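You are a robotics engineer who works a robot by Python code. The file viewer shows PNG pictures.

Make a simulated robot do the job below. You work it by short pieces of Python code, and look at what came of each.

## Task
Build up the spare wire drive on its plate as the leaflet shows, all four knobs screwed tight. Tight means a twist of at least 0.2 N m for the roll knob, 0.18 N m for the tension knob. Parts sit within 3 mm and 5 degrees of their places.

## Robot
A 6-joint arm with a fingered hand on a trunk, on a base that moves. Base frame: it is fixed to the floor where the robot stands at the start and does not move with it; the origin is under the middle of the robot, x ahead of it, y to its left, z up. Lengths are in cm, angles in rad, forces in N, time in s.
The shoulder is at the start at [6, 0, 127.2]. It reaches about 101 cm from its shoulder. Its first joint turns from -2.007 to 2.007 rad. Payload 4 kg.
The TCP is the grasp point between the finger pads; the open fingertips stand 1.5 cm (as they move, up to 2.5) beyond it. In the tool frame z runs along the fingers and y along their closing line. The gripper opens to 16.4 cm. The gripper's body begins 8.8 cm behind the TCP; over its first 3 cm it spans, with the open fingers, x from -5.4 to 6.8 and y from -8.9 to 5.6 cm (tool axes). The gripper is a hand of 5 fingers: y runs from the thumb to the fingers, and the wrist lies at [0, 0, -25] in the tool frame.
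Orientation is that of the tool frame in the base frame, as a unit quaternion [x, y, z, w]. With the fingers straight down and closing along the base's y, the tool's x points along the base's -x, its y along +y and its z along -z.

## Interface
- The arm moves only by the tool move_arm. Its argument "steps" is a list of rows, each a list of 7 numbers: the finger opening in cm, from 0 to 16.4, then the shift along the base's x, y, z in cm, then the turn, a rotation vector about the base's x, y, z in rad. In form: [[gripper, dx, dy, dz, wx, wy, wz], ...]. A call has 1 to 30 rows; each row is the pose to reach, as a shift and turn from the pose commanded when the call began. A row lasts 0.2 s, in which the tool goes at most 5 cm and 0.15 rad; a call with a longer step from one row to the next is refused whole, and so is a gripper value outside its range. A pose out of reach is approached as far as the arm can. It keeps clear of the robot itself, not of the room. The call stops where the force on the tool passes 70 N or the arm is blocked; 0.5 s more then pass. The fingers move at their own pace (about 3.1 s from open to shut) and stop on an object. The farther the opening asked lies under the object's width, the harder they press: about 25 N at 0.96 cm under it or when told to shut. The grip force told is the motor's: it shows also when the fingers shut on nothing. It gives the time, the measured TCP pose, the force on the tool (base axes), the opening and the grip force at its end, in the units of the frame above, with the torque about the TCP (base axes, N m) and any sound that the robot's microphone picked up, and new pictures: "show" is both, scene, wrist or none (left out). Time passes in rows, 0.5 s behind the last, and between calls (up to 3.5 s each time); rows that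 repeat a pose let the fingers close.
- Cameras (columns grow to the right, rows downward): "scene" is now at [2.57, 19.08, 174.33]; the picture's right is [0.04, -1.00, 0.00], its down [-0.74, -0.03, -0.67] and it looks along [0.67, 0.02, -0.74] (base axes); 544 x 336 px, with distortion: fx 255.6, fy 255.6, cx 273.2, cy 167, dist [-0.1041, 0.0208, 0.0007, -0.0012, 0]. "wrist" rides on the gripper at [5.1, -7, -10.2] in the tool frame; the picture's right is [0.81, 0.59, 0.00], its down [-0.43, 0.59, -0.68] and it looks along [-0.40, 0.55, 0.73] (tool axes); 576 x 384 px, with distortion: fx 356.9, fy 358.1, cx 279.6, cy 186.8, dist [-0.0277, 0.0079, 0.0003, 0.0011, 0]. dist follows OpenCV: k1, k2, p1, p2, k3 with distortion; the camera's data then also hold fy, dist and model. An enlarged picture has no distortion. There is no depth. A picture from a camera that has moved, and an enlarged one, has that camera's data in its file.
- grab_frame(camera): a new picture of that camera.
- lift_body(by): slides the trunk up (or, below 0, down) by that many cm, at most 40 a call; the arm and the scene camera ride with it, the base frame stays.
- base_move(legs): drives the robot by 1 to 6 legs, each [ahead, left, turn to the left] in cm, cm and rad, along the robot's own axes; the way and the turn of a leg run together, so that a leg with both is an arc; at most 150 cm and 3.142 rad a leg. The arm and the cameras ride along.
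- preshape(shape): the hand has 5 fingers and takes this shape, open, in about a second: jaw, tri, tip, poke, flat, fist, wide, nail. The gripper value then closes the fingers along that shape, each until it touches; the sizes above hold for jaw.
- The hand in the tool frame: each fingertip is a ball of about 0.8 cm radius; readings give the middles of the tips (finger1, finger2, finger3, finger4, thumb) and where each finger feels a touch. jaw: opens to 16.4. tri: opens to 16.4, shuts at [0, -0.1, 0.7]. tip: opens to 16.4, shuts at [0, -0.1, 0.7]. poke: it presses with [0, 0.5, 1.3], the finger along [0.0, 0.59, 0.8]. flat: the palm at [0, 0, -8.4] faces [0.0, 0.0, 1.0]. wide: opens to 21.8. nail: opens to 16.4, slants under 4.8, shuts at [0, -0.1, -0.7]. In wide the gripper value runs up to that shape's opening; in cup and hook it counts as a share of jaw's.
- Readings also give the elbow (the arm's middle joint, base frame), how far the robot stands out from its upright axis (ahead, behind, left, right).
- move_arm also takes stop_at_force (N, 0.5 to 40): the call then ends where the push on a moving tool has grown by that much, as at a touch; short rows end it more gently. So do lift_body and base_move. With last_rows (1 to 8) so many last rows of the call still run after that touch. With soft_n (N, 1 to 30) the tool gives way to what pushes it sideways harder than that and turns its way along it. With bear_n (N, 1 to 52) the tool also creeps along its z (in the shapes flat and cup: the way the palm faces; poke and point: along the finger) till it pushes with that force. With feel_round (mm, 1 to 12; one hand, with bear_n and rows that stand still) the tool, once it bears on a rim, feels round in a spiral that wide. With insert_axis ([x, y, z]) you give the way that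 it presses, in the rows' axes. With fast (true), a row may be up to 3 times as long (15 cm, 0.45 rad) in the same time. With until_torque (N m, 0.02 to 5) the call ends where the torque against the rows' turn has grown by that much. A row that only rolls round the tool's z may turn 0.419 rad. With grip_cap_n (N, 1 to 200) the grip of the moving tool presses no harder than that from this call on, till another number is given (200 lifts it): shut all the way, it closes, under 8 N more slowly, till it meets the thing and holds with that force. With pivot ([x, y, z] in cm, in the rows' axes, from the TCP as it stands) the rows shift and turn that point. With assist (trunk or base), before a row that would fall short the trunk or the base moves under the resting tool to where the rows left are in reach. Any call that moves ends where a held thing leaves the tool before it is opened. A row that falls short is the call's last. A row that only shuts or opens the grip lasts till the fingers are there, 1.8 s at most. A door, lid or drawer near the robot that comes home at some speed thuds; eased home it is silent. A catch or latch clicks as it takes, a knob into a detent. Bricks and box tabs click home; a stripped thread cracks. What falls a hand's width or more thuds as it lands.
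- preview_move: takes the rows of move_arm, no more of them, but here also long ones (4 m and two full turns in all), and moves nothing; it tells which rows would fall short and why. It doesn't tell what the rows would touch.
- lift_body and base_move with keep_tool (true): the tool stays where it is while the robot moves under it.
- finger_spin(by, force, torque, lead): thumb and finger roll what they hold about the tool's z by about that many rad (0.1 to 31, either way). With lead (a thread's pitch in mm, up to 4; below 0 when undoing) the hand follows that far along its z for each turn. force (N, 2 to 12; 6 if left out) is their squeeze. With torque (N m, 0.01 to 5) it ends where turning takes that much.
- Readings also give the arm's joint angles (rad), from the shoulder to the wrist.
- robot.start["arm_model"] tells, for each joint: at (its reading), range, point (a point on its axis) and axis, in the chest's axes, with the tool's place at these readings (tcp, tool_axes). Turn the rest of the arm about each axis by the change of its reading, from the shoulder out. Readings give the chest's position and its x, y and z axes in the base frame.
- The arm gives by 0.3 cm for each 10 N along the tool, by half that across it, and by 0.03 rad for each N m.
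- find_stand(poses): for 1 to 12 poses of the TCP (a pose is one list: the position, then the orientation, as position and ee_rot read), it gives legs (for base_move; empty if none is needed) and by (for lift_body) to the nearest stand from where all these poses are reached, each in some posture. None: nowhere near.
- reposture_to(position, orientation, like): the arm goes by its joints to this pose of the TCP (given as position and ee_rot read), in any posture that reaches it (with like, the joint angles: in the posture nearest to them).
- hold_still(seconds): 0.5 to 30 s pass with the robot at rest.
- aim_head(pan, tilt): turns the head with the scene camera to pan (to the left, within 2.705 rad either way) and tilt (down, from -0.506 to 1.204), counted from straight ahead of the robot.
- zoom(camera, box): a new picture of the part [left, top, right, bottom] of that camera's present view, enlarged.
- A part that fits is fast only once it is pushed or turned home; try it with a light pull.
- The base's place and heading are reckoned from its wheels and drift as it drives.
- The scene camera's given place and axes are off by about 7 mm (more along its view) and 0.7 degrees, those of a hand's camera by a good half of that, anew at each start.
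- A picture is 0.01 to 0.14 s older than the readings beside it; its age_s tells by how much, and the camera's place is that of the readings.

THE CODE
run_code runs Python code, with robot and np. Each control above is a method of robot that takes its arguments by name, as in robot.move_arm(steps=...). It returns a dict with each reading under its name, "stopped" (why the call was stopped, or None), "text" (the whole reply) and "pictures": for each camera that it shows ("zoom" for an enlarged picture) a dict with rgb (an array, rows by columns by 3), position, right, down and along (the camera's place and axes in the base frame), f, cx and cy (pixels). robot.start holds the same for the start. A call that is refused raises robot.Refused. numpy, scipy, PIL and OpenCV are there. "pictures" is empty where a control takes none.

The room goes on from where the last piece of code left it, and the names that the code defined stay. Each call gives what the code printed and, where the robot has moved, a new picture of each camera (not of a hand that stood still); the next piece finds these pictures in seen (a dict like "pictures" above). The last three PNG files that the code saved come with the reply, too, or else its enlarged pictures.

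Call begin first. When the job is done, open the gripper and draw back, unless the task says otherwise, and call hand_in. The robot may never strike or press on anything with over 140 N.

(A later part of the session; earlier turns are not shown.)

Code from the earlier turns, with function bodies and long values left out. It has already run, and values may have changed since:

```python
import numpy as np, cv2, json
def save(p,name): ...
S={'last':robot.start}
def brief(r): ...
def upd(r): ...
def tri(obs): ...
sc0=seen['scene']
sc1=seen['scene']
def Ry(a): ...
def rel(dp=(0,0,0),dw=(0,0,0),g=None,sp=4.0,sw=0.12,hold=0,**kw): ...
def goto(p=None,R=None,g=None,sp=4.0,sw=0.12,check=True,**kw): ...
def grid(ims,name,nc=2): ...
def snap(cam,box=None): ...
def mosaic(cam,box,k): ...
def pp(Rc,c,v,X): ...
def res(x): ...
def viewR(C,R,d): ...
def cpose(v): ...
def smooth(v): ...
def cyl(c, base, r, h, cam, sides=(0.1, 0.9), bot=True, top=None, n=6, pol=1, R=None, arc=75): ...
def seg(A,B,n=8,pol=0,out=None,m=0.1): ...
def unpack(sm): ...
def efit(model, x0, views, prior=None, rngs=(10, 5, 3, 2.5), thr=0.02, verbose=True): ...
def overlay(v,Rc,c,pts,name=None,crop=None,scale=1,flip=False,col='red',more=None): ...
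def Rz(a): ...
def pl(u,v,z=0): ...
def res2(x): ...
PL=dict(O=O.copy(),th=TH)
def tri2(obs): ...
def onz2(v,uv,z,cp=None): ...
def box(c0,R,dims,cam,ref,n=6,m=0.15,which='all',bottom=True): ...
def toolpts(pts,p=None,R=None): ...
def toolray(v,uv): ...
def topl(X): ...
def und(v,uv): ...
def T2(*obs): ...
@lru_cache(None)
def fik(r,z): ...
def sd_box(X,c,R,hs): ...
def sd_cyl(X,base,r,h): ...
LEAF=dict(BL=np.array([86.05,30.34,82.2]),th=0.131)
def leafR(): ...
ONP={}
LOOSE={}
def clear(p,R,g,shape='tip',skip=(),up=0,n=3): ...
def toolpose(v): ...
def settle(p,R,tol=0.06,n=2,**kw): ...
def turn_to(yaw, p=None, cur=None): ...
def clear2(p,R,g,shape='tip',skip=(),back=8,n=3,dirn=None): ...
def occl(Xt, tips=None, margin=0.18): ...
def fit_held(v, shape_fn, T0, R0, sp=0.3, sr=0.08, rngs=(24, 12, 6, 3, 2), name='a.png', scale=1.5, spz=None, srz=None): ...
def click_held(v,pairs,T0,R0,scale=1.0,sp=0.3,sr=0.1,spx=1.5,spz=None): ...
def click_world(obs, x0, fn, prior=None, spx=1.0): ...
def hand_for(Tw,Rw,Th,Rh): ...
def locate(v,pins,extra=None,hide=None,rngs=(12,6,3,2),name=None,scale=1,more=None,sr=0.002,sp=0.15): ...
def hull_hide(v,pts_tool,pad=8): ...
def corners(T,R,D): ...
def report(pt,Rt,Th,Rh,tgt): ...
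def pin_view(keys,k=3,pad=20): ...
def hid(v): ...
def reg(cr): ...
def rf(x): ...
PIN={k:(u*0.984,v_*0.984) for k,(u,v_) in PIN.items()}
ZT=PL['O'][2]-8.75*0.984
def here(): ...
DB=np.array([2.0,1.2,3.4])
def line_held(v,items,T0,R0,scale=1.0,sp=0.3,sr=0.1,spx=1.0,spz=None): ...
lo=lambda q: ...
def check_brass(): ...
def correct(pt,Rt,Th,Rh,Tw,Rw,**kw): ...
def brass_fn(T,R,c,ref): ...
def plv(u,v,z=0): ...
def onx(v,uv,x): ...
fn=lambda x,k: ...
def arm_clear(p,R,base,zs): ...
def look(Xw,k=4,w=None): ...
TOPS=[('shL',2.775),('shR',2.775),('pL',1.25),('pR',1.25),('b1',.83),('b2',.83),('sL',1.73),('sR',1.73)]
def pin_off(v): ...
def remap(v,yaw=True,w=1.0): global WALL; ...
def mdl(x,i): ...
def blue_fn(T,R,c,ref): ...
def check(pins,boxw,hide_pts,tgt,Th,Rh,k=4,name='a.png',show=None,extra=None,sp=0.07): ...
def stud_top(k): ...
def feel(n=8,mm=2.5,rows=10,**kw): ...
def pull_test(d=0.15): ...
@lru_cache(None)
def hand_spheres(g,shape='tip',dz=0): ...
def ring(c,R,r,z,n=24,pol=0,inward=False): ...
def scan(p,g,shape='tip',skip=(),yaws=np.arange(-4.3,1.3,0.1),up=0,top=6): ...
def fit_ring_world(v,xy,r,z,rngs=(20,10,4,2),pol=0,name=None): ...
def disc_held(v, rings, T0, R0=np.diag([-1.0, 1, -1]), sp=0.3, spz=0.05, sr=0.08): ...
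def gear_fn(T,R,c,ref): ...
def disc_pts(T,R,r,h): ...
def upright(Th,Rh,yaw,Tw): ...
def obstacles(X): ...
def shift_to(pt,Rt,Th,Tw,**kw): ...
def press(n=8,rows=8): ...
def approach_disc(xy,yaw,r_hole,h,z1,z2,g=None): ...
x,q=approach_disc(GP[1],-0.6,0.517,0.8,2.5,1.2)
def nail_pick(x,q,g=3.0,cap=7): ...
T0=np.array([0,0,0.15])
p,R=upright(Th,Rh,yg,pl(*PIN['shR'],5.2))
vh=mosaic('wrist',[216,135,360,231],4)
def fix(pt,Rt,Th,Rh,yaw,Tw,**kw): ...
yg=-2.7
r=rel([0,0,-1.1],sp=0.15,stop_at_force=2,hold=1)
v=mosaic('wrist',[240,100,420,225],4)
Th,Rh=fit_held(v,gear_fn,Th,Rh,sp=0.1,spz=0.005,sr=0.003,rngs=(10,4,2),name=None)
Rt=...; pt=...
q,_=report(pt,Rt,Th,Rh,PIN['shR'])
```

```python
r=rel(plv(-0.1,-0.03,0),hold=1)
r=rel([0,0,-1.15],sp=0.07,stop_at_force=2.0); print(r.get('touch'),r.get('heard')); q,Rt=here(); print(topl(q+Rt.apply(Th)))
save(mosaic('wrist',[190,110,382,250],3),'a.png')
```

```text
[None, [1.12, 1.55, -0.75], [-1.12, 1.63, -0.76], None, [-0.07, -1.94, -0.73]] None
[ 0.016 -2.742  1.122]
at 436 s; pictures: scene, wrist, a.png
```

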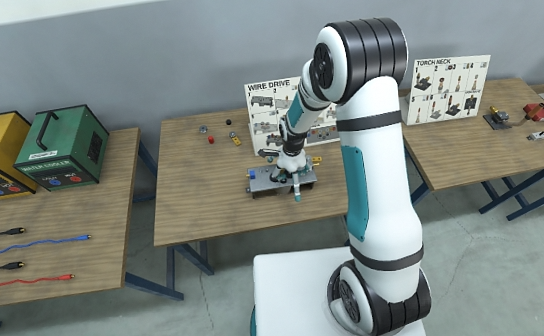

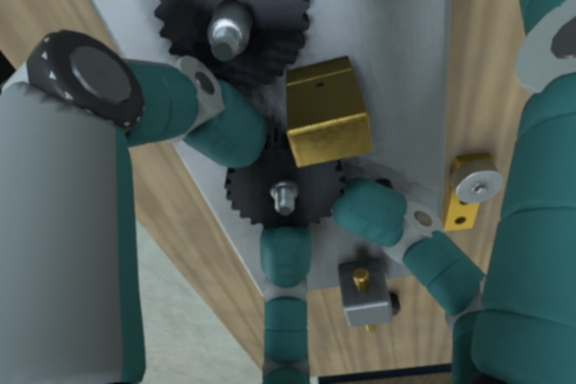

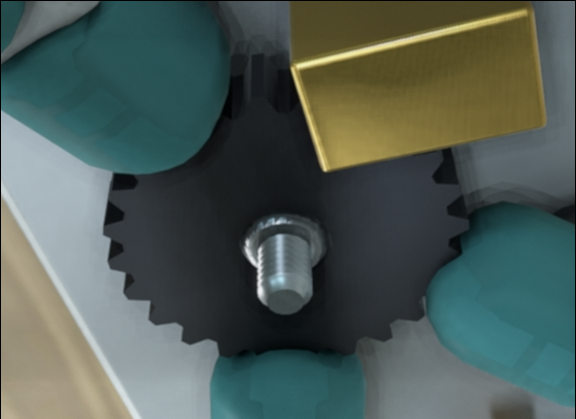

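```python
r=rel([0,0,-0.15],sp=0.06,stop_at_force=2.0)
r=rel(g=4.5,hold=4); print(r['width'],r.get('touch'),r.get('heard'),r['mean force'])
r=rel([0,0,3],sp=0.8,hold=1); print(r.get('heard'))
ONP['gearR']=('cyl',*PIN['shR'],0,2.1,0.8)
r=rel([0,0,5.5],sp=2); r=upd(robot.preshape(shape='tip')); 
print(clear(pl(*PIN['shR'],2.3),Ry(-1.9),1.6,'tip',skip=('gearR','shR','legs'),up=2))
r=goto(pl(*PIN['shR'],8),Ry(-1.9),g=1.6); r=rel(g=1.6,hold=2)
r=goto(pl(*PIN['shR'],4.6),Ry(-1.9),sp=1); q,Rt=settle(pl(*PIN['shR'],4.6),Ry(-1.9),n=1)
r=rel([0,0,-1.8],sp=0.4,stop_at_force=3)
r=rel([0,0,-0.9],sp=0.1,stop_at_force=3); q,Rt=here(); print(topl(q),r.get('touch'),r.get('heard'))
r=press(10)
r=rel([0,0,4],sp=1); r=rel([0,0,4],sp=3,g=10)
p,R=viewR(pl(0,0,1),Ry(-1.0),11); r=goto(p,R,hold=1)
v=mosaic('wrist',[170,110,400,260],4); overlay(v,*cpose(v),ring(pl(*PIN['shL']),np.eye(3),2.1,0.8)+ring(pl(*PIN['shR']),np.eye(3),2.1,0.8),'a.png');
```

```text
4.69 None None [-0.05, 0.05, -0.03]
None
[(0.3, 'blue', 'f1'), (0.35, 'pinion', 'th'), (0.54, 'brass', 'f2')]
at [70.147 17.796 95.127] err [ 0.009 -0.107  0.03 ] [-0.     0.002  0.007]
STOPPED stopped in row 6: the force on the tool changed by as much as was asked; the commanded pose now lies on the row's line, as far along as the tool got
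[-0.051 -2.68   2.459] [None, None, [-0.72, 1.38, 1.64], None, None] None
{'stopped': None, 'heard': None, 'mean force': [-0.73, -0.34, 9.57], 'force': [0.0, -0.2, 10.4], 'touch': [None, [0.82, 1.1, 1.57], [-0.76, 1.21, 1.56], None, [0.01, -1.77, 1.6]]} [ 0.057 -2.543  2.404]
at 458 s; pictures: scene, wrist, a.png
```

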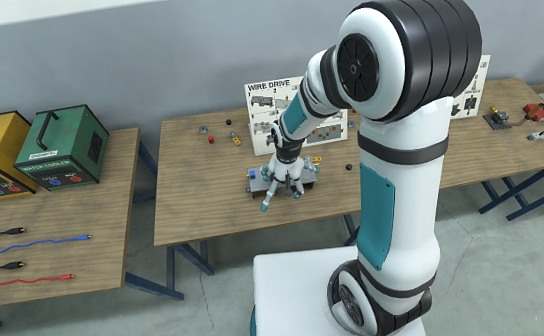

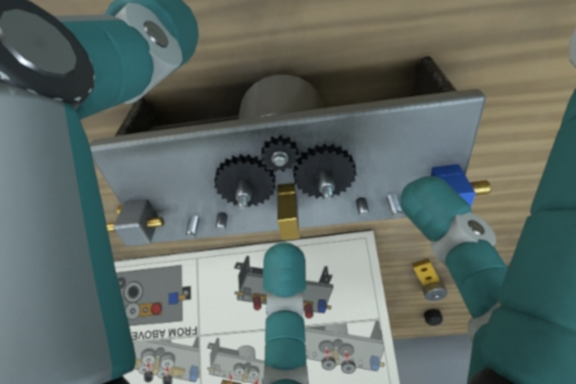

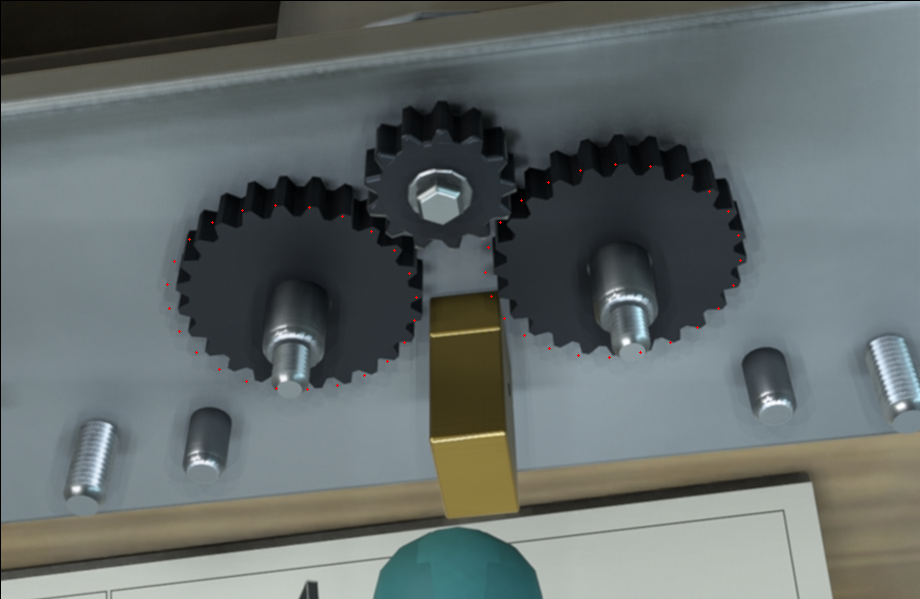

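```python
r=goto([63,21,110],Ry(-0.85),g=16.4)
r=upd(robot.base_move(legs=[[10,-13,0]])); print(r['stopped'],r['robot x, y, heading'])
r=upd(robot.aim_head(pan=0.0,tilt=1.0))
def refind(yaw=-0.85,pins=('pL','pR'),tgt=(2,0,1),d=14,name='a.png'):
    p,R=viewR(pl(*tgt),Ry(yaw),d); r=goto(p,R,hold=1)
    s_=snap('wrist'); u=pp(*cpose(s_),s_,np.array([pl(3.5,7.5,1.7),pl(3.5,-7.5,1.7),pl(-2,0,0)]))
    v=mosaic('wrist',[u[:,0].min()-15,u[:,1].min()-15,u[:,0].max()+15,u[:,1].max()+15],3); return v
ONLY=lambda c: box(pl(1.897,0,0.013),Rz(PL['th']),DB-0.026,c,(pl(1.897,0,0),Rz(PL['th']),DB),n=8,m=0.4,which='sil',bottom=False)
v=refind(); overlay(v,*cpose(v),[pl(*PIN[k],z) for k,z in TOPS],'a.png',scale=1.4);
```

```text
None [29.17, -3.03, -0.023]
at 463 s; pictures: scene, wrist, a.png
```

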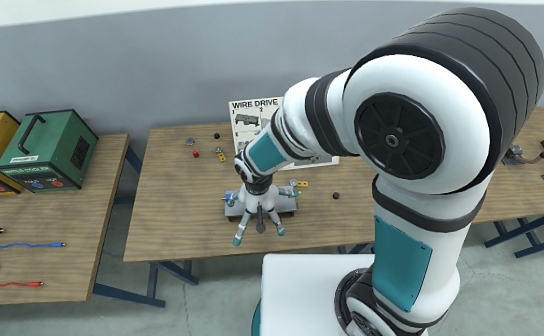

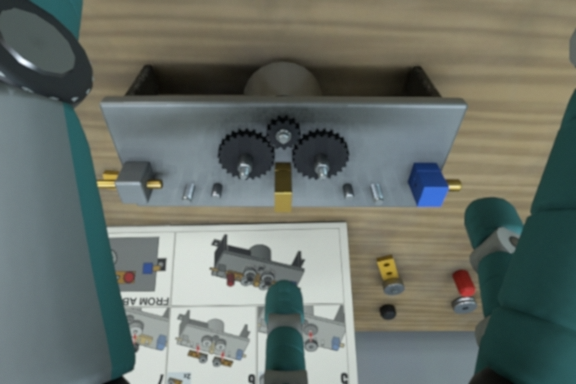

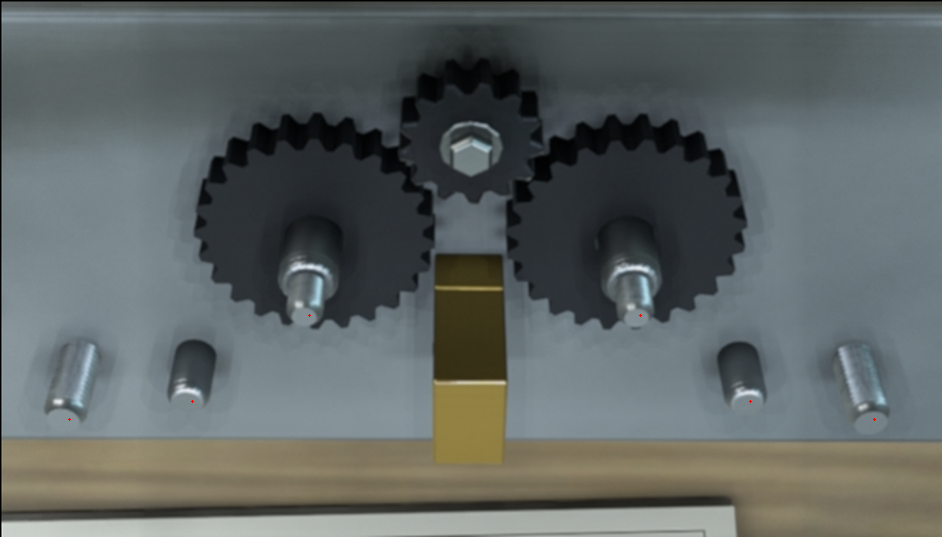

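```python
locate(v,['pL','pR'],rngs=(10,5,2),sp=0.12,sr=0.003); remap(v)
RR=np.array([98.8,-18.5,ZT+1.2]); KR=np.array([107,-22,ZT+1.7])
r=goto([75,0,112],Ry(-0.6)); p,R=viewR(RR,Ry(-0.6),14); print(p,clear(p,R,16.4)); r=goto(p+[0,0,10],R); r=goto(p,R,hold=1)
WR1=[look(RR,4),look(KR,4)]
p,R=viewR(RR,Ry(0.4),14); print(p,clear(p,R,16.4)); r=goto(p,R,hold=1)
WR2=[look(RR,4),look(KR,4)]
grid([v['rgb'] for v in WR1+WR2],'a.png')
```

```text
edges used [52] of [54] rms 0.17412008352745353
locate dx [ 0.044  0.082 -0.055 -0.001  0.     0.002] sd [0.033 0.045 0.034 0.002 0.003 0.002]
remap [-0.034 -0.05   0.061] yaw -0.0017743441977711458 {'O': array([69.869, 20.535, 90.496]), 'th': np.float64(0.08581691869004204)}
[ 89.81 -21.7   93.33] [(5.75, 'leaflet', 'f2'), (7.16, 'prop', 'f2'), (8.74, 'rollR', 'f3')]
[ 96.636 -27.794  93.33 ] [(7.17, 'leaflet', 'f3'), (7.47, 'redR', 'f4'), (8.74, 'rollR', 'f3')]
at 471 s; pictures: scene, wrist, a.png
```

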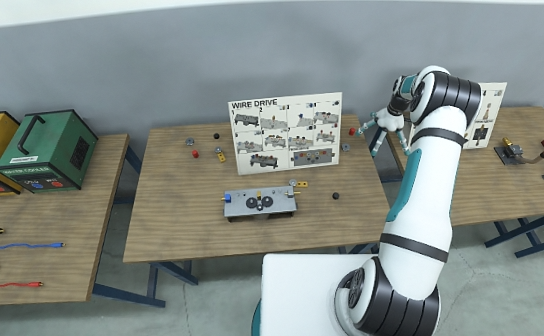

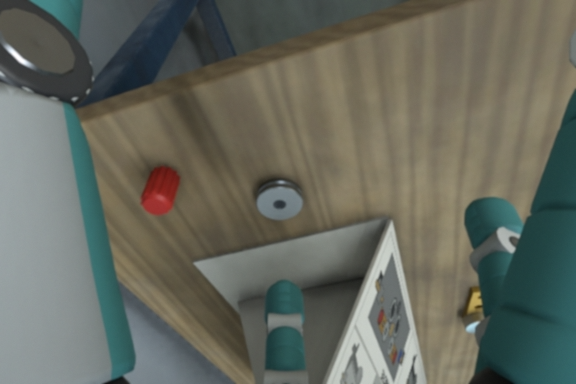

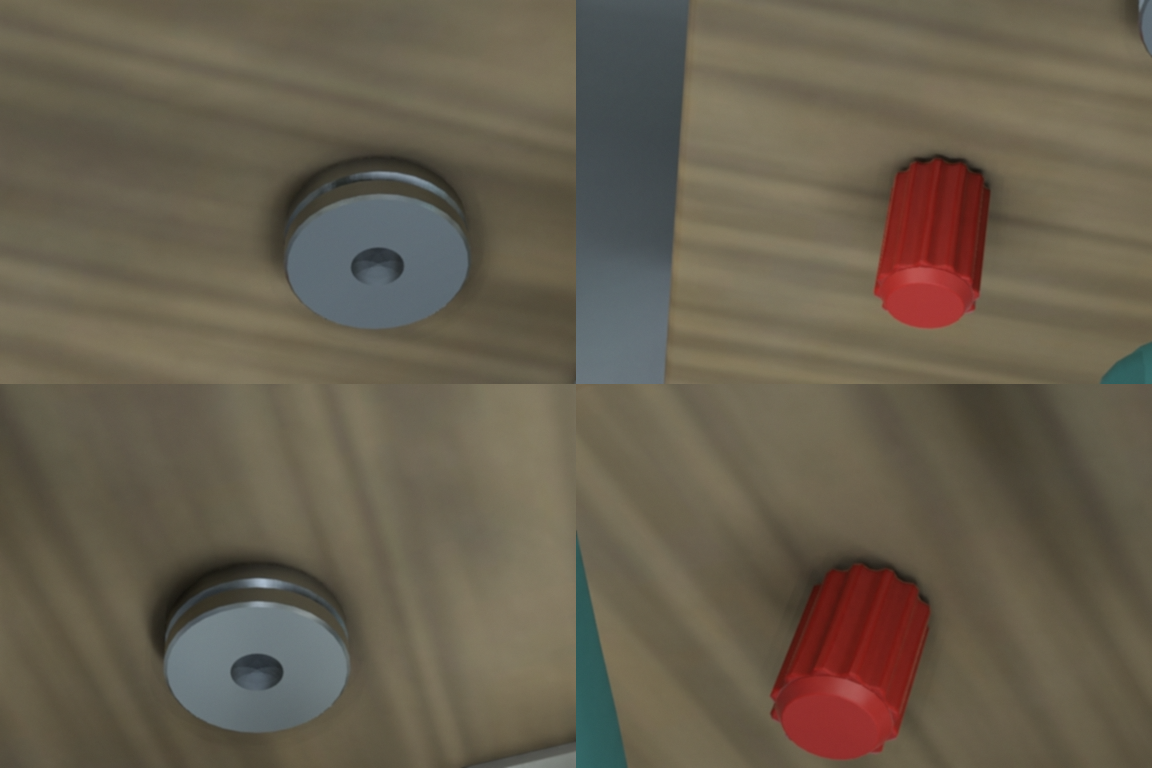

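```python
q,e=T2((WR1[0],(377,266)),(WR2[0],(257,672-384))); print('roll top',q,q[2]-ZT,e)
k,e=T2((WR1[1],(925-576,305)),(WR2[1],(835-576,725-384))); print('red top',k,k[2]-ZT,e)
Wl=[WR1[0],WR2[0]]
def mdl(x,i):
    Rc,c=cpose(Wl[i]); b=np.array([x[0]+i*x[6],x[1]+i*x[7],x[2]]); return Rc,c,cyl(None,b,x[3],x[4],c,sides=None,bot=True,top='far',n=10,pol=0)+ring(b,np.eye(3),x[5],x[4],n=16)
x,sd=efit(mdl,[q[0],q[1],ZT,1.8,1.2,0.517,0,0],Wl,rngs=(8,4,2),prior=lambda x:np.r_[(x[2]-ZT)/0.05,x[6:]/0.08]); print(x,sd)
grid([overlay(Wl[i],*mdl(x,i)) for i in range(2)],'a.png')
RR=x[:2]+x[6:]/2; KR=k.copy(); LOOSE['rollR']=(*RR,1.8,1.2); LOOSE['redR']=(k[0],k[1],1.1,3.4)
sc0['cam']='scene'; sN=snap('scene')
print('torch leaflet BL',tri([(sc0,(404,155)),(sc1,(406,136))]),'TL',tri([(sc0,(409,95)),(sc1,(412,70))]),'bench corner',tri([(sc0,(423,214)),(sc1,(430,199))]),tri([(sc0,(380,124)),(sc1,(376,104))]), 'own BR',tri([(sc0,(344,160)),(sc1,(347,149))]))
wv=snap('wrist'); print('own BR',onz2(wv,und(wv,(391,220)),ZT+0.5),'base corner',onz2(wv,und(wv,(193,263)),ZT+0.4), LEAF['BL']+Rz(LEAF['th'])@[0,-42.2,0])
```

```text
roll top [ 99.907 -16.245  83.231] 1.344820491184521 [0.004 0.004]
red top [108.024 -20.215  85.416] 3.5298351046749303 [0.027 0.027]
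edges used [29, 39] of [42, 42] rms 0.18953847607287602
[ 99.936 -16.23   81.889   1.784   1.326   0.52   -0.017  -0.007] [0.038 0.018 0.044 0.007 0.014 0.003 0.029 0.026]
torch leaflet BL (array([ 94.744, -45.179,  83.366]), [0.015515254747068337, 0.015515254747096814]) TL (array([109.707, -42.943, 109.975]), [0.5644513390771428, 0.5644513390771015]) bench corner (array([ 63.211, -46.734,  77.007]), [0.4120123318684416, 0.41201233186845626]) (array([118.957, -38.262,  83.542]), [0.3376919317859439, 0.33769193178595885]) own BR (array([ 87.183, -12.018,  86.198]), [0.03321435179461067, 0.03321435179460611])
own BR [ 91.102 -11.342  82.386] base corner [110.315  -9.179  82.286] [ 91.164 -11.939  82.3  ]
at 471 s; pictures: a.png
```

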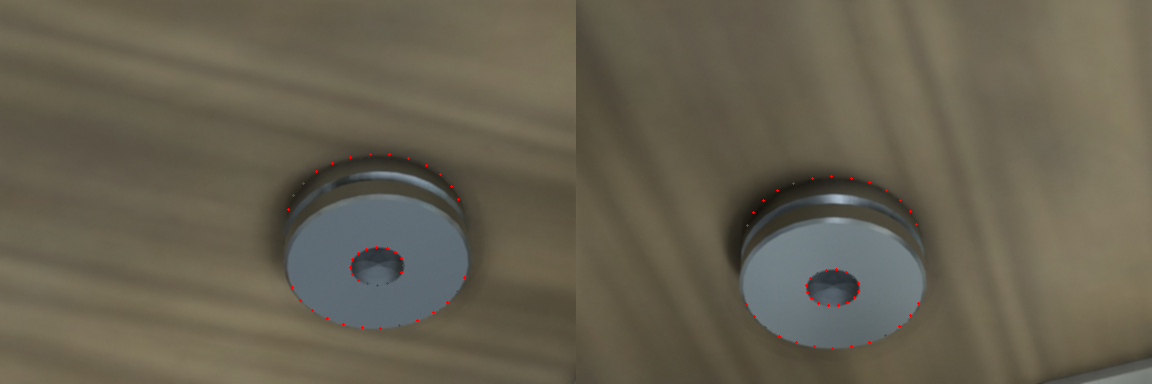

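```python
_obs1=obstacles
def obstacles(X):
    o=_obs1(X); Rl=leafR(); o['leaflet']=sd_box(X,LEAF['BL']+Rl@[0.2,-20.9,14.7],Rl,[0.3,20.9,14.8])
    o['leafbase']=sd_box(X,LEAF['BL']+Rz(LEAF['th'])@[9.7,-20.9,-0.2],Rz(LEAF['th']),[9.7,20.9,0.3])
    o['leaflet2']=sd_box(X,np.array([95.5,-44,83])+Rl@[0.2,-20,15],Rl,[1.5,20,15.5])
    return o
scan(np.r_[RR,ZT+1.6],4.8,'tip',skip=('table','rollR'),up=22,top=8)
for kx in('shL','shR'):
    print(kx); scan(pl(*PIN[kx],0.8+1.65),4.0,'tip',skip=('legs',kx,'gear'+kx[-1]),up=2,top=4)
    print(kx,'+0.5'); scan(pl(*PIN[kx],1.3+1.65),4.0,'tip',skip=('legs',kx,'gear'+kx[-1]),up=2,top=4)
```

```text
(-0.28, 0.1, [(-0.28, 'leaflet', 'f2'), (0.15, 'redR', 'f4')])
   (-0.44, 0.2, [(-0.44, 'leaflet', 'f3'), (1.02, 'redR', 'f4')])
   (-0.72, -0.0, [(-0.72, 'redR', 'f4'), (-0.59, 'leaflet', 'f2')])
   (-0.73, 0.3, [(-0.73, 'leaflet', 'f3'), (1.55, 'leafbase', 'f3')])
   (-0.96, 0.4, [(-0.96, 'leaflet', 'f3'), (1.42, 'leafbase', 'f3')])
   (-0.98, 1.1, [(-0.98, 'leaflet', 'f3'), (-0.21, 'leafbase', 'f4')])
   (-1.03, -3.4, [(-1.03, 'leaflet', 'f4'), (-0.21, 'leafbase', 'f4')])
   (-1.07, -0.8, [(-1.07, 'leaflet', 'f2'), (-0.1, 'leafbase', 'f1')])
shL
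   (0.26, -1.1, [(0.26, 'pinion', 'th'), (0.5, 'brass', 'f3')])
   (0.17, -1.0, [(0.17, 'pinion', 'th'), (0.67, 'sR', 'f4')])
   (0.16, -0.1, [(0.16, 'pinion', 'th'), (0.3, 'shR', 'th')])
   (0.16, -1.2, [(0.16, 'brass', 'f3'), (0.41, 'pinion', 'th')])
shL +0.5
   (0.66, -1.0, [(0.66, 'pinion', 'th'), (0.84, 'brass', 'f3')])
   (0.65, -3.9, [(0.65, 'pinion', 'f2'), (0.65, 'shR', 'f2')])
   (0.57, -0.1, [(0.57, 'shR', 'th'), (0.61, 'brass', 'th')])
   (0.57, -0.2, [(0.57, 'pinion', 'th'), (0.66, 'pL', 'f3')])
shR
   (0.26, -1.8, [(0.26, 'brass', 'f2'), (0.36, 'pinion', 'th')])
   (0.22, -1.9, [(0.22, 'pinion', 'th'), (0.37, 'blue', 'f1')])
   (0.22, -4.3, [(0.22, 'brass', 'th'), (0.38, 'pinion', 'f3')])
   (0.18, -2.9, [(0.18, 'pinion', 'th'), (0.22, 'shL', 'th')])
shR +0.5
   (0.65, -2.0, [(0.65, 'pinion', 'th'), (0.76, 'sL', 'f1')])
   (0.62, -2.8, [(0.62, 'pinion', 'th'), (0.67, 'pR', 'f2')])
   (0.6, -1.9, [(0.6, 'brass', 'f2'), (0.7, 'blue', 'f1')])
   (0.57, 1.0, [(0.57, 'pinion', 'f3'), (0.66, 'pR', 'th')])
at 471 s; pictures: none, as the robot has not moved
```

```python
def clear_path(pts,R,g,shape='tip',skip=(),n=4):
    out={}
    for a,b in zip(pts[:-1],pts[1:]):
        a=np.array(a,float);b=np.array(b,float)
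        for s_ in np.linspace(0,1,2+int(2*np.linalg.norm(b-a))):
            for c in clear(a+(b-a)*s_,R,g,shape,skip,n=8):
                if c[1] not in out or c[0]<out[c[1]][0]: out[c[1]]=c
    return sorted(out.values())[:n]
pg=np.r_[RR,ZT+1.65]
for y in(0.15,0.2,0.25,0.3,0.35):
    print(y,clear(pg,Ry(y),4.8,skip=('table','rollR')),clear_path([pg+[0,-1.6,22],pg+[0,-1.6,3],pg+[0,0,1.8],pg],Ry(y),4.8,skip=('table','rollR')))
print(arm_clear(pg,Ry(0.2),S['last']['robot x, y, heading'],127.2))
```

```text
0.15 [(0.13, 'leaflet', 'f2'), (0.59, 'redR', 'f4'), (1.83, 'leafbase', 'f3')] [(-0.1, 'leaflet', 'f2'), (-0.07, 'redR', 'f4'), (1.83, 'leafbase', 'f3'), (6.72, 'prop', 'f3')]
0.2 [(0.19, 'leaflet', 'f2'), (1.02, 'redR', 'f4'), (1.74, 'leafbase', 'f3')] [(0.08, 'leaflet', 'f2'), (0.21, 'redR', 'f4'), (1.74, 'leafbase', 'f3'), (6.56, 'prop', 'f3')]
0.25 [(0.32, 'leaflet', 'f2'), (1.44, 'redR', 'f4'), (1.65, 'leafbase', 'f3')] [(0.28, 'leaflet', 'f2'), (0.51, 'redR', 'f4'), (1.65, 'leafbase', 'f3'), (6.41, 'prop', 'f3')]
0.3 [(0.5, 'leaflet', 'f2'), (1.58, 'leafbase', 'f3'), (1.86, 'redR', 'f4')] [(0.49, 'leaflet', 'f2'), (0.85, 'redR', 'f4'), (1.58, 'leafbase', 'f3'), (6.27, 'prop', 'f3')]
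0.35 [(0.71, 'leaflet', 'f2'), (1.51, 'leafbase', 'f3'), (2.27, 'redR', 'f4')] [(0.51, 'leaflet', 'palm'), (1.23, 'redR', 'f4'), (1.51, 'leafbase', 'f3'), (6.15, 'prop', 'f3')]
(np.float64(68.6), [(3.7, 'leaflet'), (6.5, 'prop')])
at 471 s; pictures: none, as the robot has not moved
```

```python
for y in(0.4,0.45,0.5,0.6):
    print(y,clear(pg,Ry(y),4.8,skip=('table','rollR')),clear_path([pg+[0,-2.3,14],pg+[0,-2.3,3],pg+[0,0,1.8],pg],Ry(y),4.8,skip=('table','rollR')))
yr=0.42
r=rel(g=4.8,hold=6); r=goto(pg+[0,-2.5,9],Ry(yr),stop_at_force=4); r=goto(pg+[0,-2.3,3],Ry(yr),stop_at_force=3); r=goto(pg+[0,0,1.8],Ry(yr),stop_at_force=3,hold=1); print(r.get('touch'))
def fit_roll(v,xy,name='a.png'):
    pt,Rt=toolpose(v); Rc,c=cpose(v); f=lambda b: ring(b,np.eye(3),0.52,1.28,n=16)+cyl(None,b,1.785,1.28,c,sides=None,bot=False,top='far',n=12,pol=0,arc=85)
    vis=~occl(Rt.inv().apply(np.array([s[0] for s in f(np.r_[xy,ZT])])-pt),v['last']['fingertips'])
    m=lambda x,i:(Rc,c,[s for s,k in zip(f(np.r_[x,ZT]),vis) if k]); x,sd=efit(m,xy,[v],rngs=(20,10,4,2)); overlay(v,*m(x,0),name); return x
v=look(np.r_[RR,ZT+1],3); x=fit_roll(v,RR); q,Rt=toolpose(v); print(x,x-RR,x-q[:2],q[2]-ZT)
```

```text
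0.4 [(0.86, 'leaflet', 'palm'), (1.46, 'leafbase', 'f3'), (2.69, 'redR', 'f4')] [(0.38, 'leaflet', 'palm'), (1.03, 'redR', 'f4'), (1.46, 'leafbase', 'f3'), (6.04, 'prop', 'f3')]
0.45 [(0.7, 'leaflet', 'palm'), (1.41, 'leafbase', 'f3'), (3.1, 'redR', 'f4')] [(0.26, 'leaflet', 'palm'), (1.4, 'redR', 'f4'), (1.41, 'leafbase', 'f3'), (5.94, 'prop', 'f3')]
0.5 [(0.56, 'leaflet', 'palm'), (1.37, 'leafbase', 'f3'), (3.51, 'redR', 'f4')] [(0.16, 'leaflet', 'palm'), (1.37, 'leafbase', 'f3'), (1.79, 'redR', 'f4'), (5.86, 'prop', 'f3')]
0.6 [(0.3, 'leaflet', 'palm'), (1.31, 'leafbase', 'f3'), (3.05, 'redR', 'th')] [(0.01, 'leaflet', 'palm'), (1.31, 'leafbase', 'f3'), (2.59, 'redR', 'f4'), (5.73, 'prop', 'f3')]
None
edges used [21] of [31] rms 0.374460184295445
[ 99.886 -16.331] [-0.042 -0.097] [-0.124  0.126] 3.676622718035375
at 483 s; pictures: scene, wrist, a.png
```

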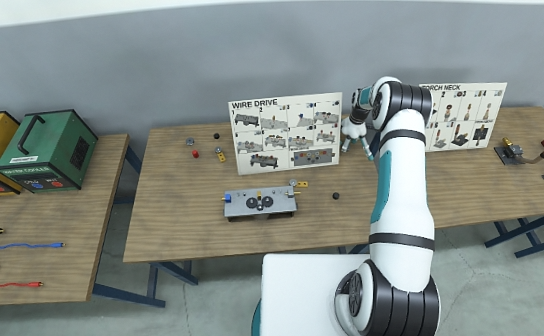

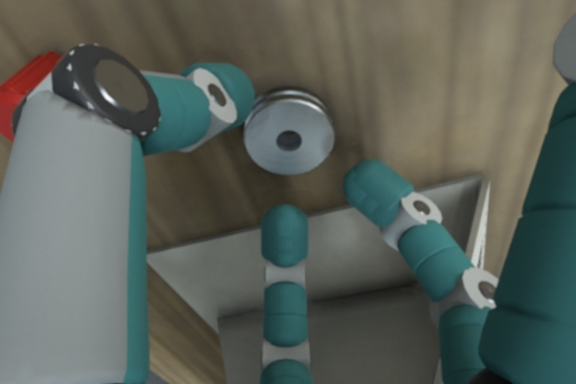

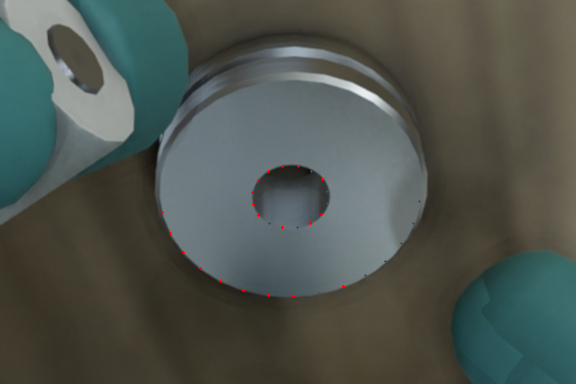

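```python
r=rel([*(x-q[:2]),-1.3],sp=0.5,stop_at_force=3,hold=1)
r=rel([0,0,-1.2],sp=0.1,stop_at_force=2.0); q0,R0=here(); print('touch z',q0[2]-ZT,q0[:2]-x,r.get('touch')); assert q0[2]-ZT<1.85
S['g']=2.6
r=upd(robot.move_arm(steps=[[2.6,0,0,0,0,0,0]]*6,bear_n=2,grip_cap_n=10)); print(r['stopped'],r['width'],r['gripper_force'],r.get('touch'),r['mean force'])
r=rel([0,-0.3,1.5],sp=0.4,hold=1); print(r['stopped'],r['width'],r['gripper_force'],r['fingertips'],r.get('touch'))
r=rel([0,-2.2,1.5],sp=0.8,stop_at_force=4); r=rel([-1,-1,7],sp=1.5,stop_at_force=4); print(r.get('touch'))
vh=mosaic('wrist',[210,110,360,230],4); save(vh,'a.png')
```

```text
STOPPED stopped in row 7: the force on the tool changed by as much as was asked; the commanded pose now lies on the row's line, as far along as the tool got
touch z 1.6846327637380796 [0.103 0.14 ] [None, [2.04, 2.35, 1.66], None, None, None]
None 3.36 8.5 [None, [1.18, 1.59, 0.84], [-0.96, 1.44, 0.54], None, [0.09, -1.88, 0.79]] [-0.1, 0.45, 2.46]
None 3.39 10.0 [[8.94, -2.89, 0.49], [1.38, 2.0, 0.61], [-1.32, 1.98, 0.63], [-10.01, -3.18, 0.03], [0.0, -2.28, 0.59]] [None, [1.11, 1.62, 0.55], [-0.95, 1.49, 0.66], None, [0.06, -1.82, 0.66]]
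[None, [1.09, 1.65, 0.53], [-0.88, 1.59, 0.55], None, [0.14, -1.82, 0.65]]
at 495 s; pictures: scene, wrist, a.png
```

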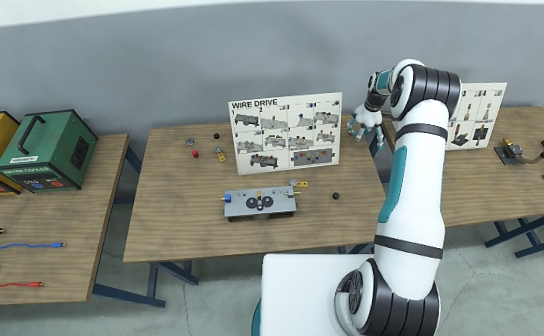

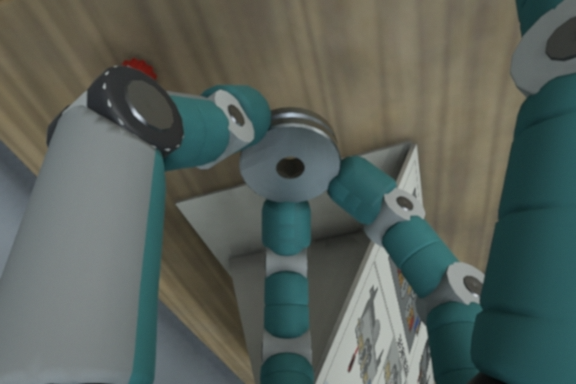

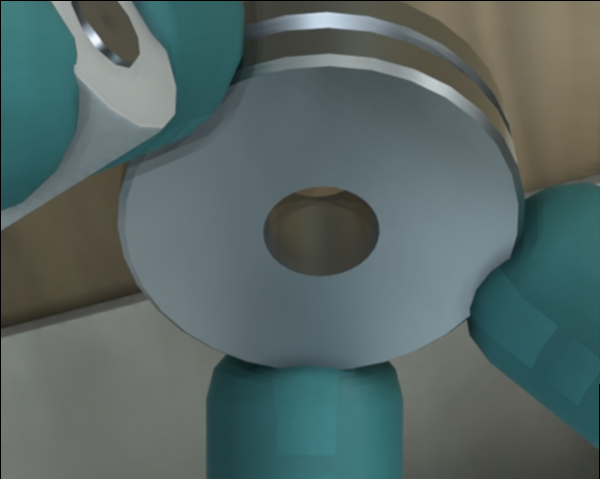

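```python
HR=1.2
def roll_fn(T,R,c,ref): return ring(T,R,0.517,HR,n=28)+cyl(None,T,1.77,HR-0.03,c,sides=None,bot=False,top='far',n=16,pol=0,R=R,arc=88)
def roll_in_hand(T0,R0=np.diag([-1.,1,-1]),name='b.png',rngs=(20,10,4,2),spz=0.03,sr=0.015):
    vh=mosaic('wrist',[216,120,360,216],4); return fit_held(vh,roll_fn,T0,R0,sp=0.2,spz=spz,sr=sr,srz=0.001,rngs=rngs,name=name,scale=1)
r=goto([86,-21,100],sp=2.5); r=goto([76,-5,104],Ry(-0.6),sp=2.5)
Th,Rh=roll_in_hand(np.array([0.1,0.05,1.55])); print(Th,Rh[:,2])
yg=-1.88; r=turn_to(yg,pl(*PIN['shR'],12))
p,R=upright(Th,Rh,yg,pl(*PIN['shR'],5.0)); r=goto(p+[0,0,2],R,sp=2); r=goto(p,R,sp=1,hold=1); print(r['touch'])
Th,Rh=roll_in_hand(Th,Rh,rngs=(8,4,2),spz=0.01,sr=0.005)
def stud_extra(*ks): return lambda c: sum([cyl(None,pl(*PIN[k],2.775),0.222,0,c,sides=None,bot=False,top='all',n=6) for k in ks],[])
pt,Rt,v=check(['pL','pR'],[230,0,480,160],disc_pts(Th,Rh,1.85,1.2),PIN['shR'],Th,Rh,k=3,extra=stud_extra('shL','shR'))
```

```text
edges used [30] of [46] rms 0.29356748507590724
held dx [ 0.131 -0.139 -0.022 -0.006  0.007 -0.   ] sd [0.01  0.015 0.018 0.005 0.005 0.001]
[ 0.231 -0.089  1.528] [-0.007 -0.006 -1.   ]
[None, [1.11, 1.55, 0.6], [-0.96, 1.42, 0.61], None, [0.12, -1.78, 0.66]]
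edges used [27] of [47] rms 0.48315592265606316
held dx [-0.021  0.017 -0.008 -0.006 -0.005  0.   ] sd [0.007 0.009 0.01  0.004 0.004 0.001]
edges used [5] of [45] rms 0.4508925693158613
locate dx [-0.055 -0.029 -0.013 -0.     0.     0.   ] sd [0.027 0.01  0.066 0.002 0.002 0.002]
part at (plate axes) [ 0.143 -2.806  4.84 ] off [ 0.143 -0.1  ] rot [ 0.002 -0.01  -1.968]
at 504 s; pictures: scene, wrist, b.png, a.png
```

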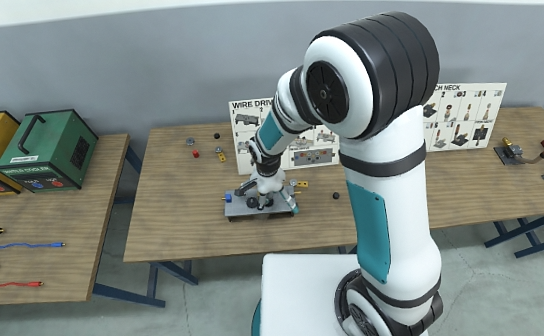

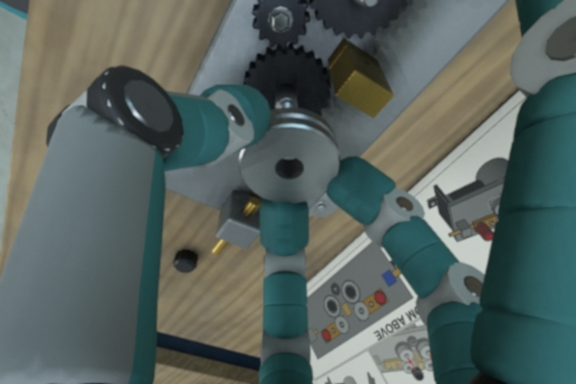

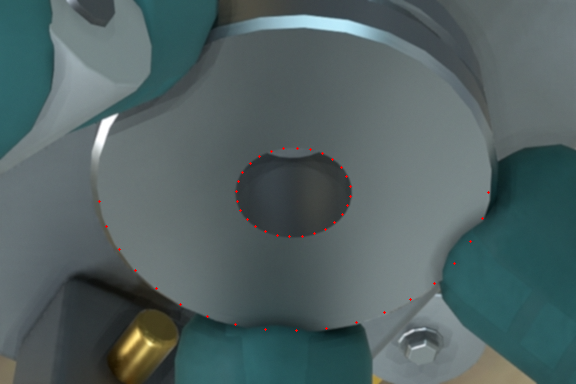

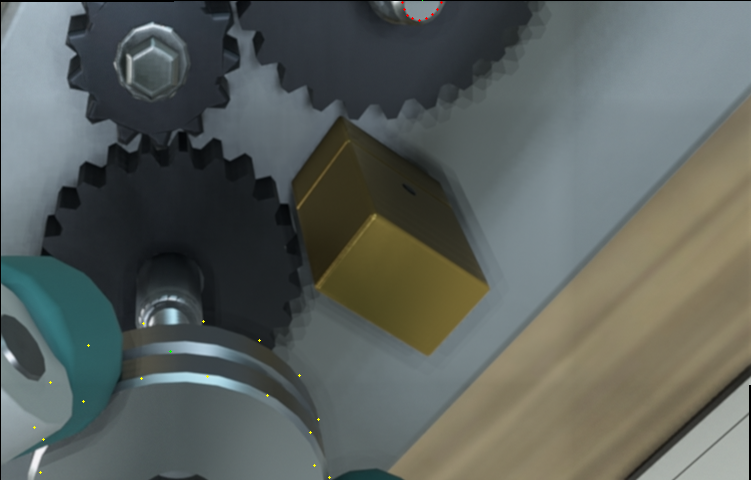

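```python
def brass_extra(c): 
    return box(pl(1.897,0,0.013),Rz(PL['th']),DB-0.026,c,(pl(1.897,0,0),Rz(PL['th']),DB),n=10,m=0.12,which='sil',bottom=False)
def both(*fs): return lambda c: sum([f(c) for f in fs],[])
pt,Rt=locate(v,[],extra=both(brass_extra,stud_extra('shL')),hide=hull_hide(v,disc_pts(Th,Rh,1.85,1.2)),sp=0.06); report(pt,Rt,Th,Rh,PIN['shR'])
r=fix(pt,Rt,Th,Rh,yg,pl(*PIN['shR'],3.1),sp=0.6,hold=1)
pt,Rt,v=check([],[250,0,440,160],disc_pts(Th,Rh,1.85,1.2),PIN['shR'],Th,Rh,k=3,extra=both(brass_extra,stud_extra('shL')),sp=0.06)
```

```text
edges used [35] of [58] rms 0.48931571276605806
locate dx [-0.045 -0.005  0.035 -0.002  0.     0.001] sd [0.013 0.008 0.019 0.002 0.002 0.002]
part at (plate axes) [ 0.154 -2.787  4.888] off [ 0.154 -0.081] rot [ 0.    -0.011 -1.967]
edges used [26] of [58] rms 0.5018936984703355
locate dx [ 0.001 -0.058 -0.023 -0.    -0.    -0.   ] sd [0.01  0.006 0.019 0.002 0.002 0.001]
part at (plate axes) [-0.049 -2.755  2.956] off [-0.049 -0.049] rot [-0.005  0.006 -1.967]
at 505 s; pictures: scene, wrist, a.png
```

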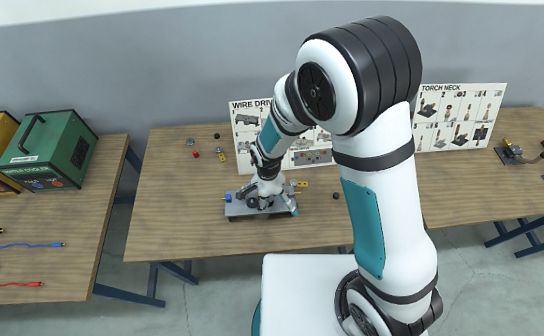

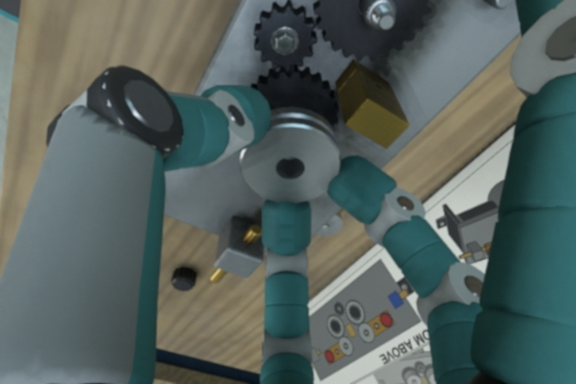

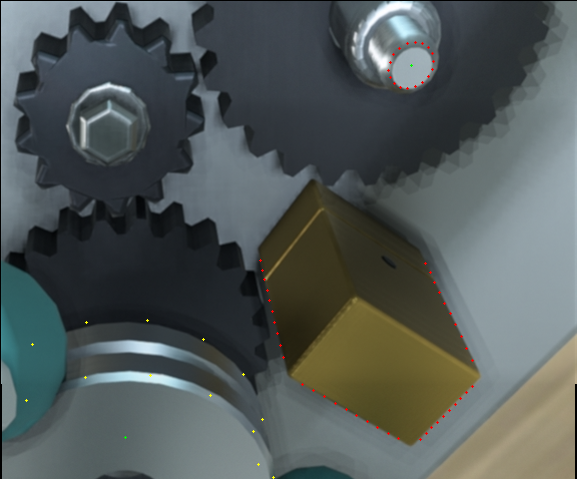

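```python
r=rel(plv(0.05,0.05,-0.7),sp=0.2,stop_at_force=2.5)
r=rel([0,0,-1.7],sp=0.08,stop_at_force=2.5); print(r.get('touch'),r.get('heard'))
pt,Rt,v=check([],[250,0,450,220],disc_pts(Th,Rh,1.85,1.2),PIN['shR'],Th,Rh,k=3,extra=both(brass_extra,stud_extra('shL')),sp=0.06)
```

```text
STOPPED stopped in row 6: the force on the tool changed by as much as was asked; the commanded pose now lies on the row's line, as far along as the tool got
[None, [1.12, 1.62, 0.59], [-0.95, 1.58, 0.64], None, [0.07, -1.83, 0.64]] None
edges used [21] of [58] rms 0.5472939377485663
locate dx [-0.016 -0.095  0.004 -0.001  0.    -0.   ] sd [0.014 0.007 0.017 0.002 0.002 0.002]
part at (plate axes) [ 0.101 -2.706  2.037] off [ 0.101 -0.   ] rot [-0.003  0.005 -1.967]
at 508 s; pictures: scene, wrist, a.png
```

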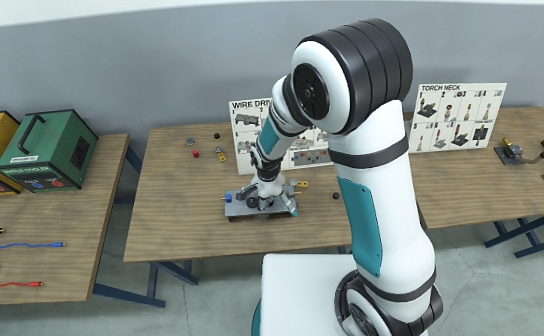

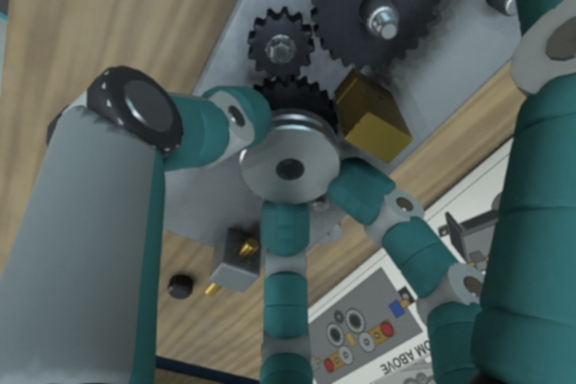

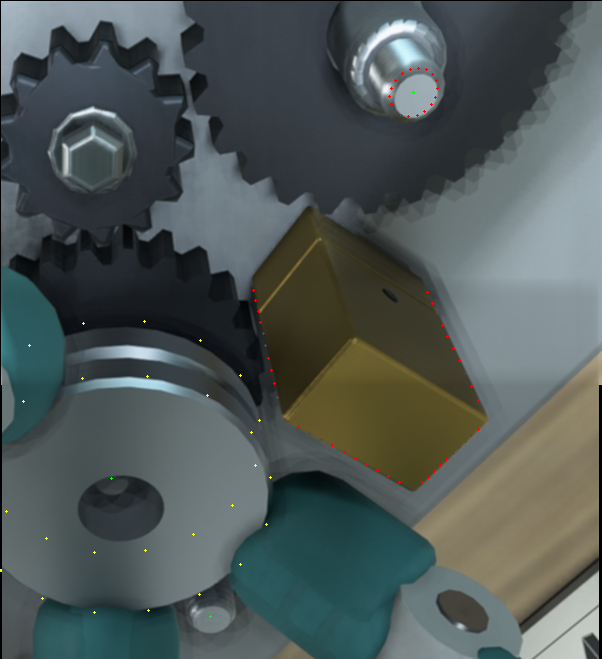

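```python
r=rel(plv(-0.1,-0.01,0.03),hold=1)
r=rel([0,0,-1.4],sp=0.08,stop_at_force=3); print(r.get('touch'),r.get('heard'))
pt,Rt,v=check([],[250,0,450,220],disc_pts(Th,Rh,1.85,1.2),PIN['shR'],Th,Rh,k=3,extra=both(brass_extra,stud_extra('shL')),sp=0.06)
```

```text
STOPPED stopped in row 18: the force on the tool changed by as much as was asked; the commanded pose now lies on the row's line, as far along as the tool got
[None, [1.1, 1.52, 0.6], [-0.89, 1.41, 0.52], None, [0.16, -1.8, 0.65]] None
edges used [22] of [58] rms 0.5187967338504781
locate dx [-0.003 -0.102  0.097 -0.    -0.     0.001] sd [0.011 0.005 0.012 0.002 0.002 0.002]
part at (plate axes) [-0.083 -2.627  0.876] off [-0.083  0.079] rot [ 0.001  0.003 -1.966]
at 513 s; pictures: scene, wrist, a.png
```

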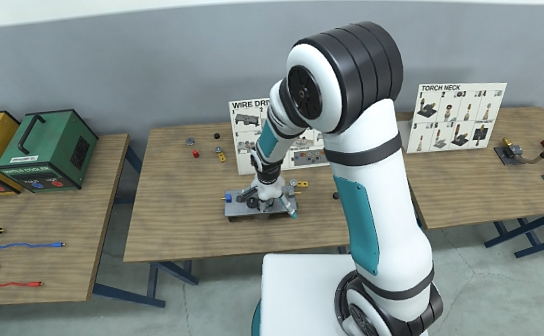

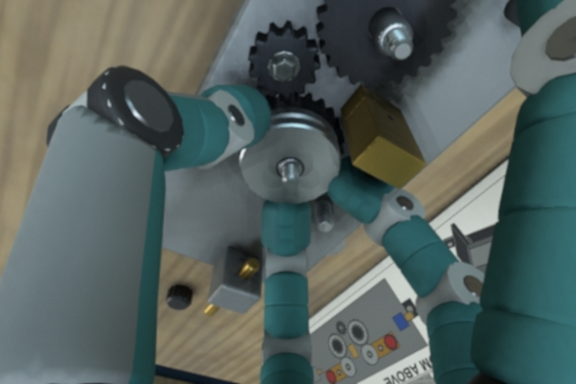

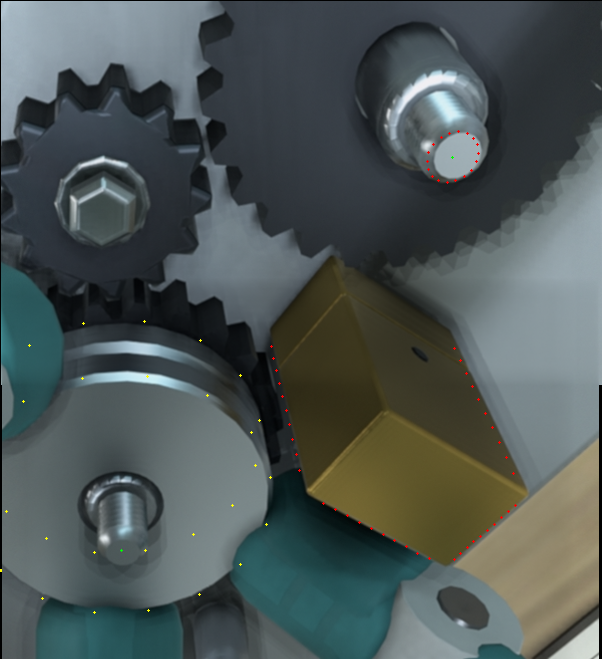

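```python
r=press(5,5)
r=rel(g=4.1,hold=4); print(r['width'],r.get('touch'),r.get('heard'),r['mean force'])
r=rel([0,0,3.5],sp=0.7,hold=1,stop_at_force=4); print(r.get('heard'))
ONP['rollR']=('cyl',*PIN['shR'],0.8,1.8,1.2); LOOSE.pop('rollR')
v=mosaic('wrist',[200,0,420,150],3); pt,Rt=locate(v,[],extra=both(brass_extra,stud_extra('shR')),sp=0.06,name='a.png',scale=1.4,more=lambda pt,Rt:[(ring(pl(*PIN['shR']),np.eye(3),1.72,2.0),'yellow')])
```

```text
{'stopped': None, 'heard': None, 'mean force': [0.94, -0.4, 2.91], 'force': [0.2, -0.2, 3.9], 'touch': [None, [1.05, 1.48, 0.58], [-0.9, 1.58, 0.59], None, [0.12, -1.74, 0.61]]} [-0.161 -2.701  2.234]
4.02 None None [0.13, 0.25, 0.23]
None
edges used [16] of [58] rms 0.3532128146750489
locate dx [-0.021 -0.061 -0.01  -0.     0.     0.   ] sd [0.03  0.023 0.043 0.002 0.002 0.002]
at 519 s; pictures: scene, wrist, a.png
```

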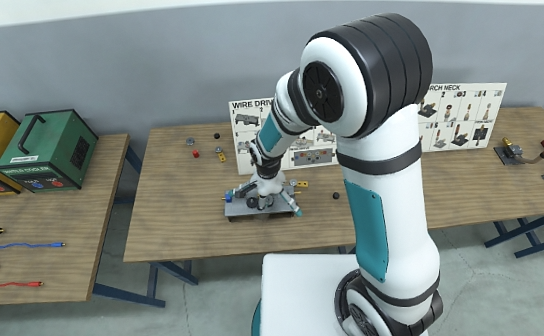

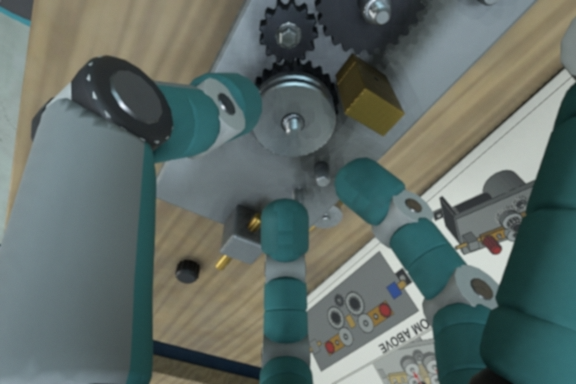

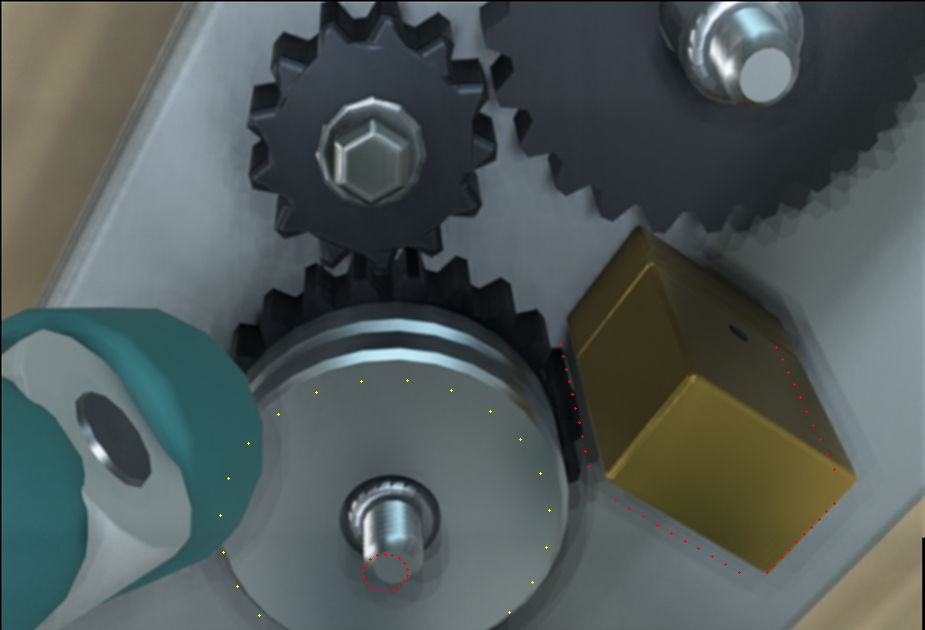

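```python
r=rel([0,0,8],sp=2); r=goto([72,8,112],Ry(-0.85),g=16.4)
r=upd(robot.base_move(legs=[[0,33,0]])); print(r['stopped'],r['robot x, y, heading'])
r=upd(robot.aim_head(pan=0.1,tilt=1.0))
r=goto([72,24,110],Ry(-1.0))
v=refind(yaw=-1.6,d=12); overlay(v,*cpose(v),[pl(*PIN[k],z) for k,z in TOPS],'a.png',scale=1.4); brief(S['last'])
```

```text
None [30.06, 30.1, -0.019]
{'stopped': None, 'time_s': 528.5, 'position': [65.0, 26.02, 100.02], 'ee_rot': [0.718, 0.696, -0.006, 0.0], 'force': [-0.2, 0.9, -0.3], 'wrist_torque': [0.01, 0.03, 0.0], 'width': 16.33, 'gripper_force': 0.1, 'joint angles': [0.098, 0.201, 0.0, 2.562, -0.023, 0.384, -0.066]}
at 528 s; pictures: scene, wrist, a.png
```

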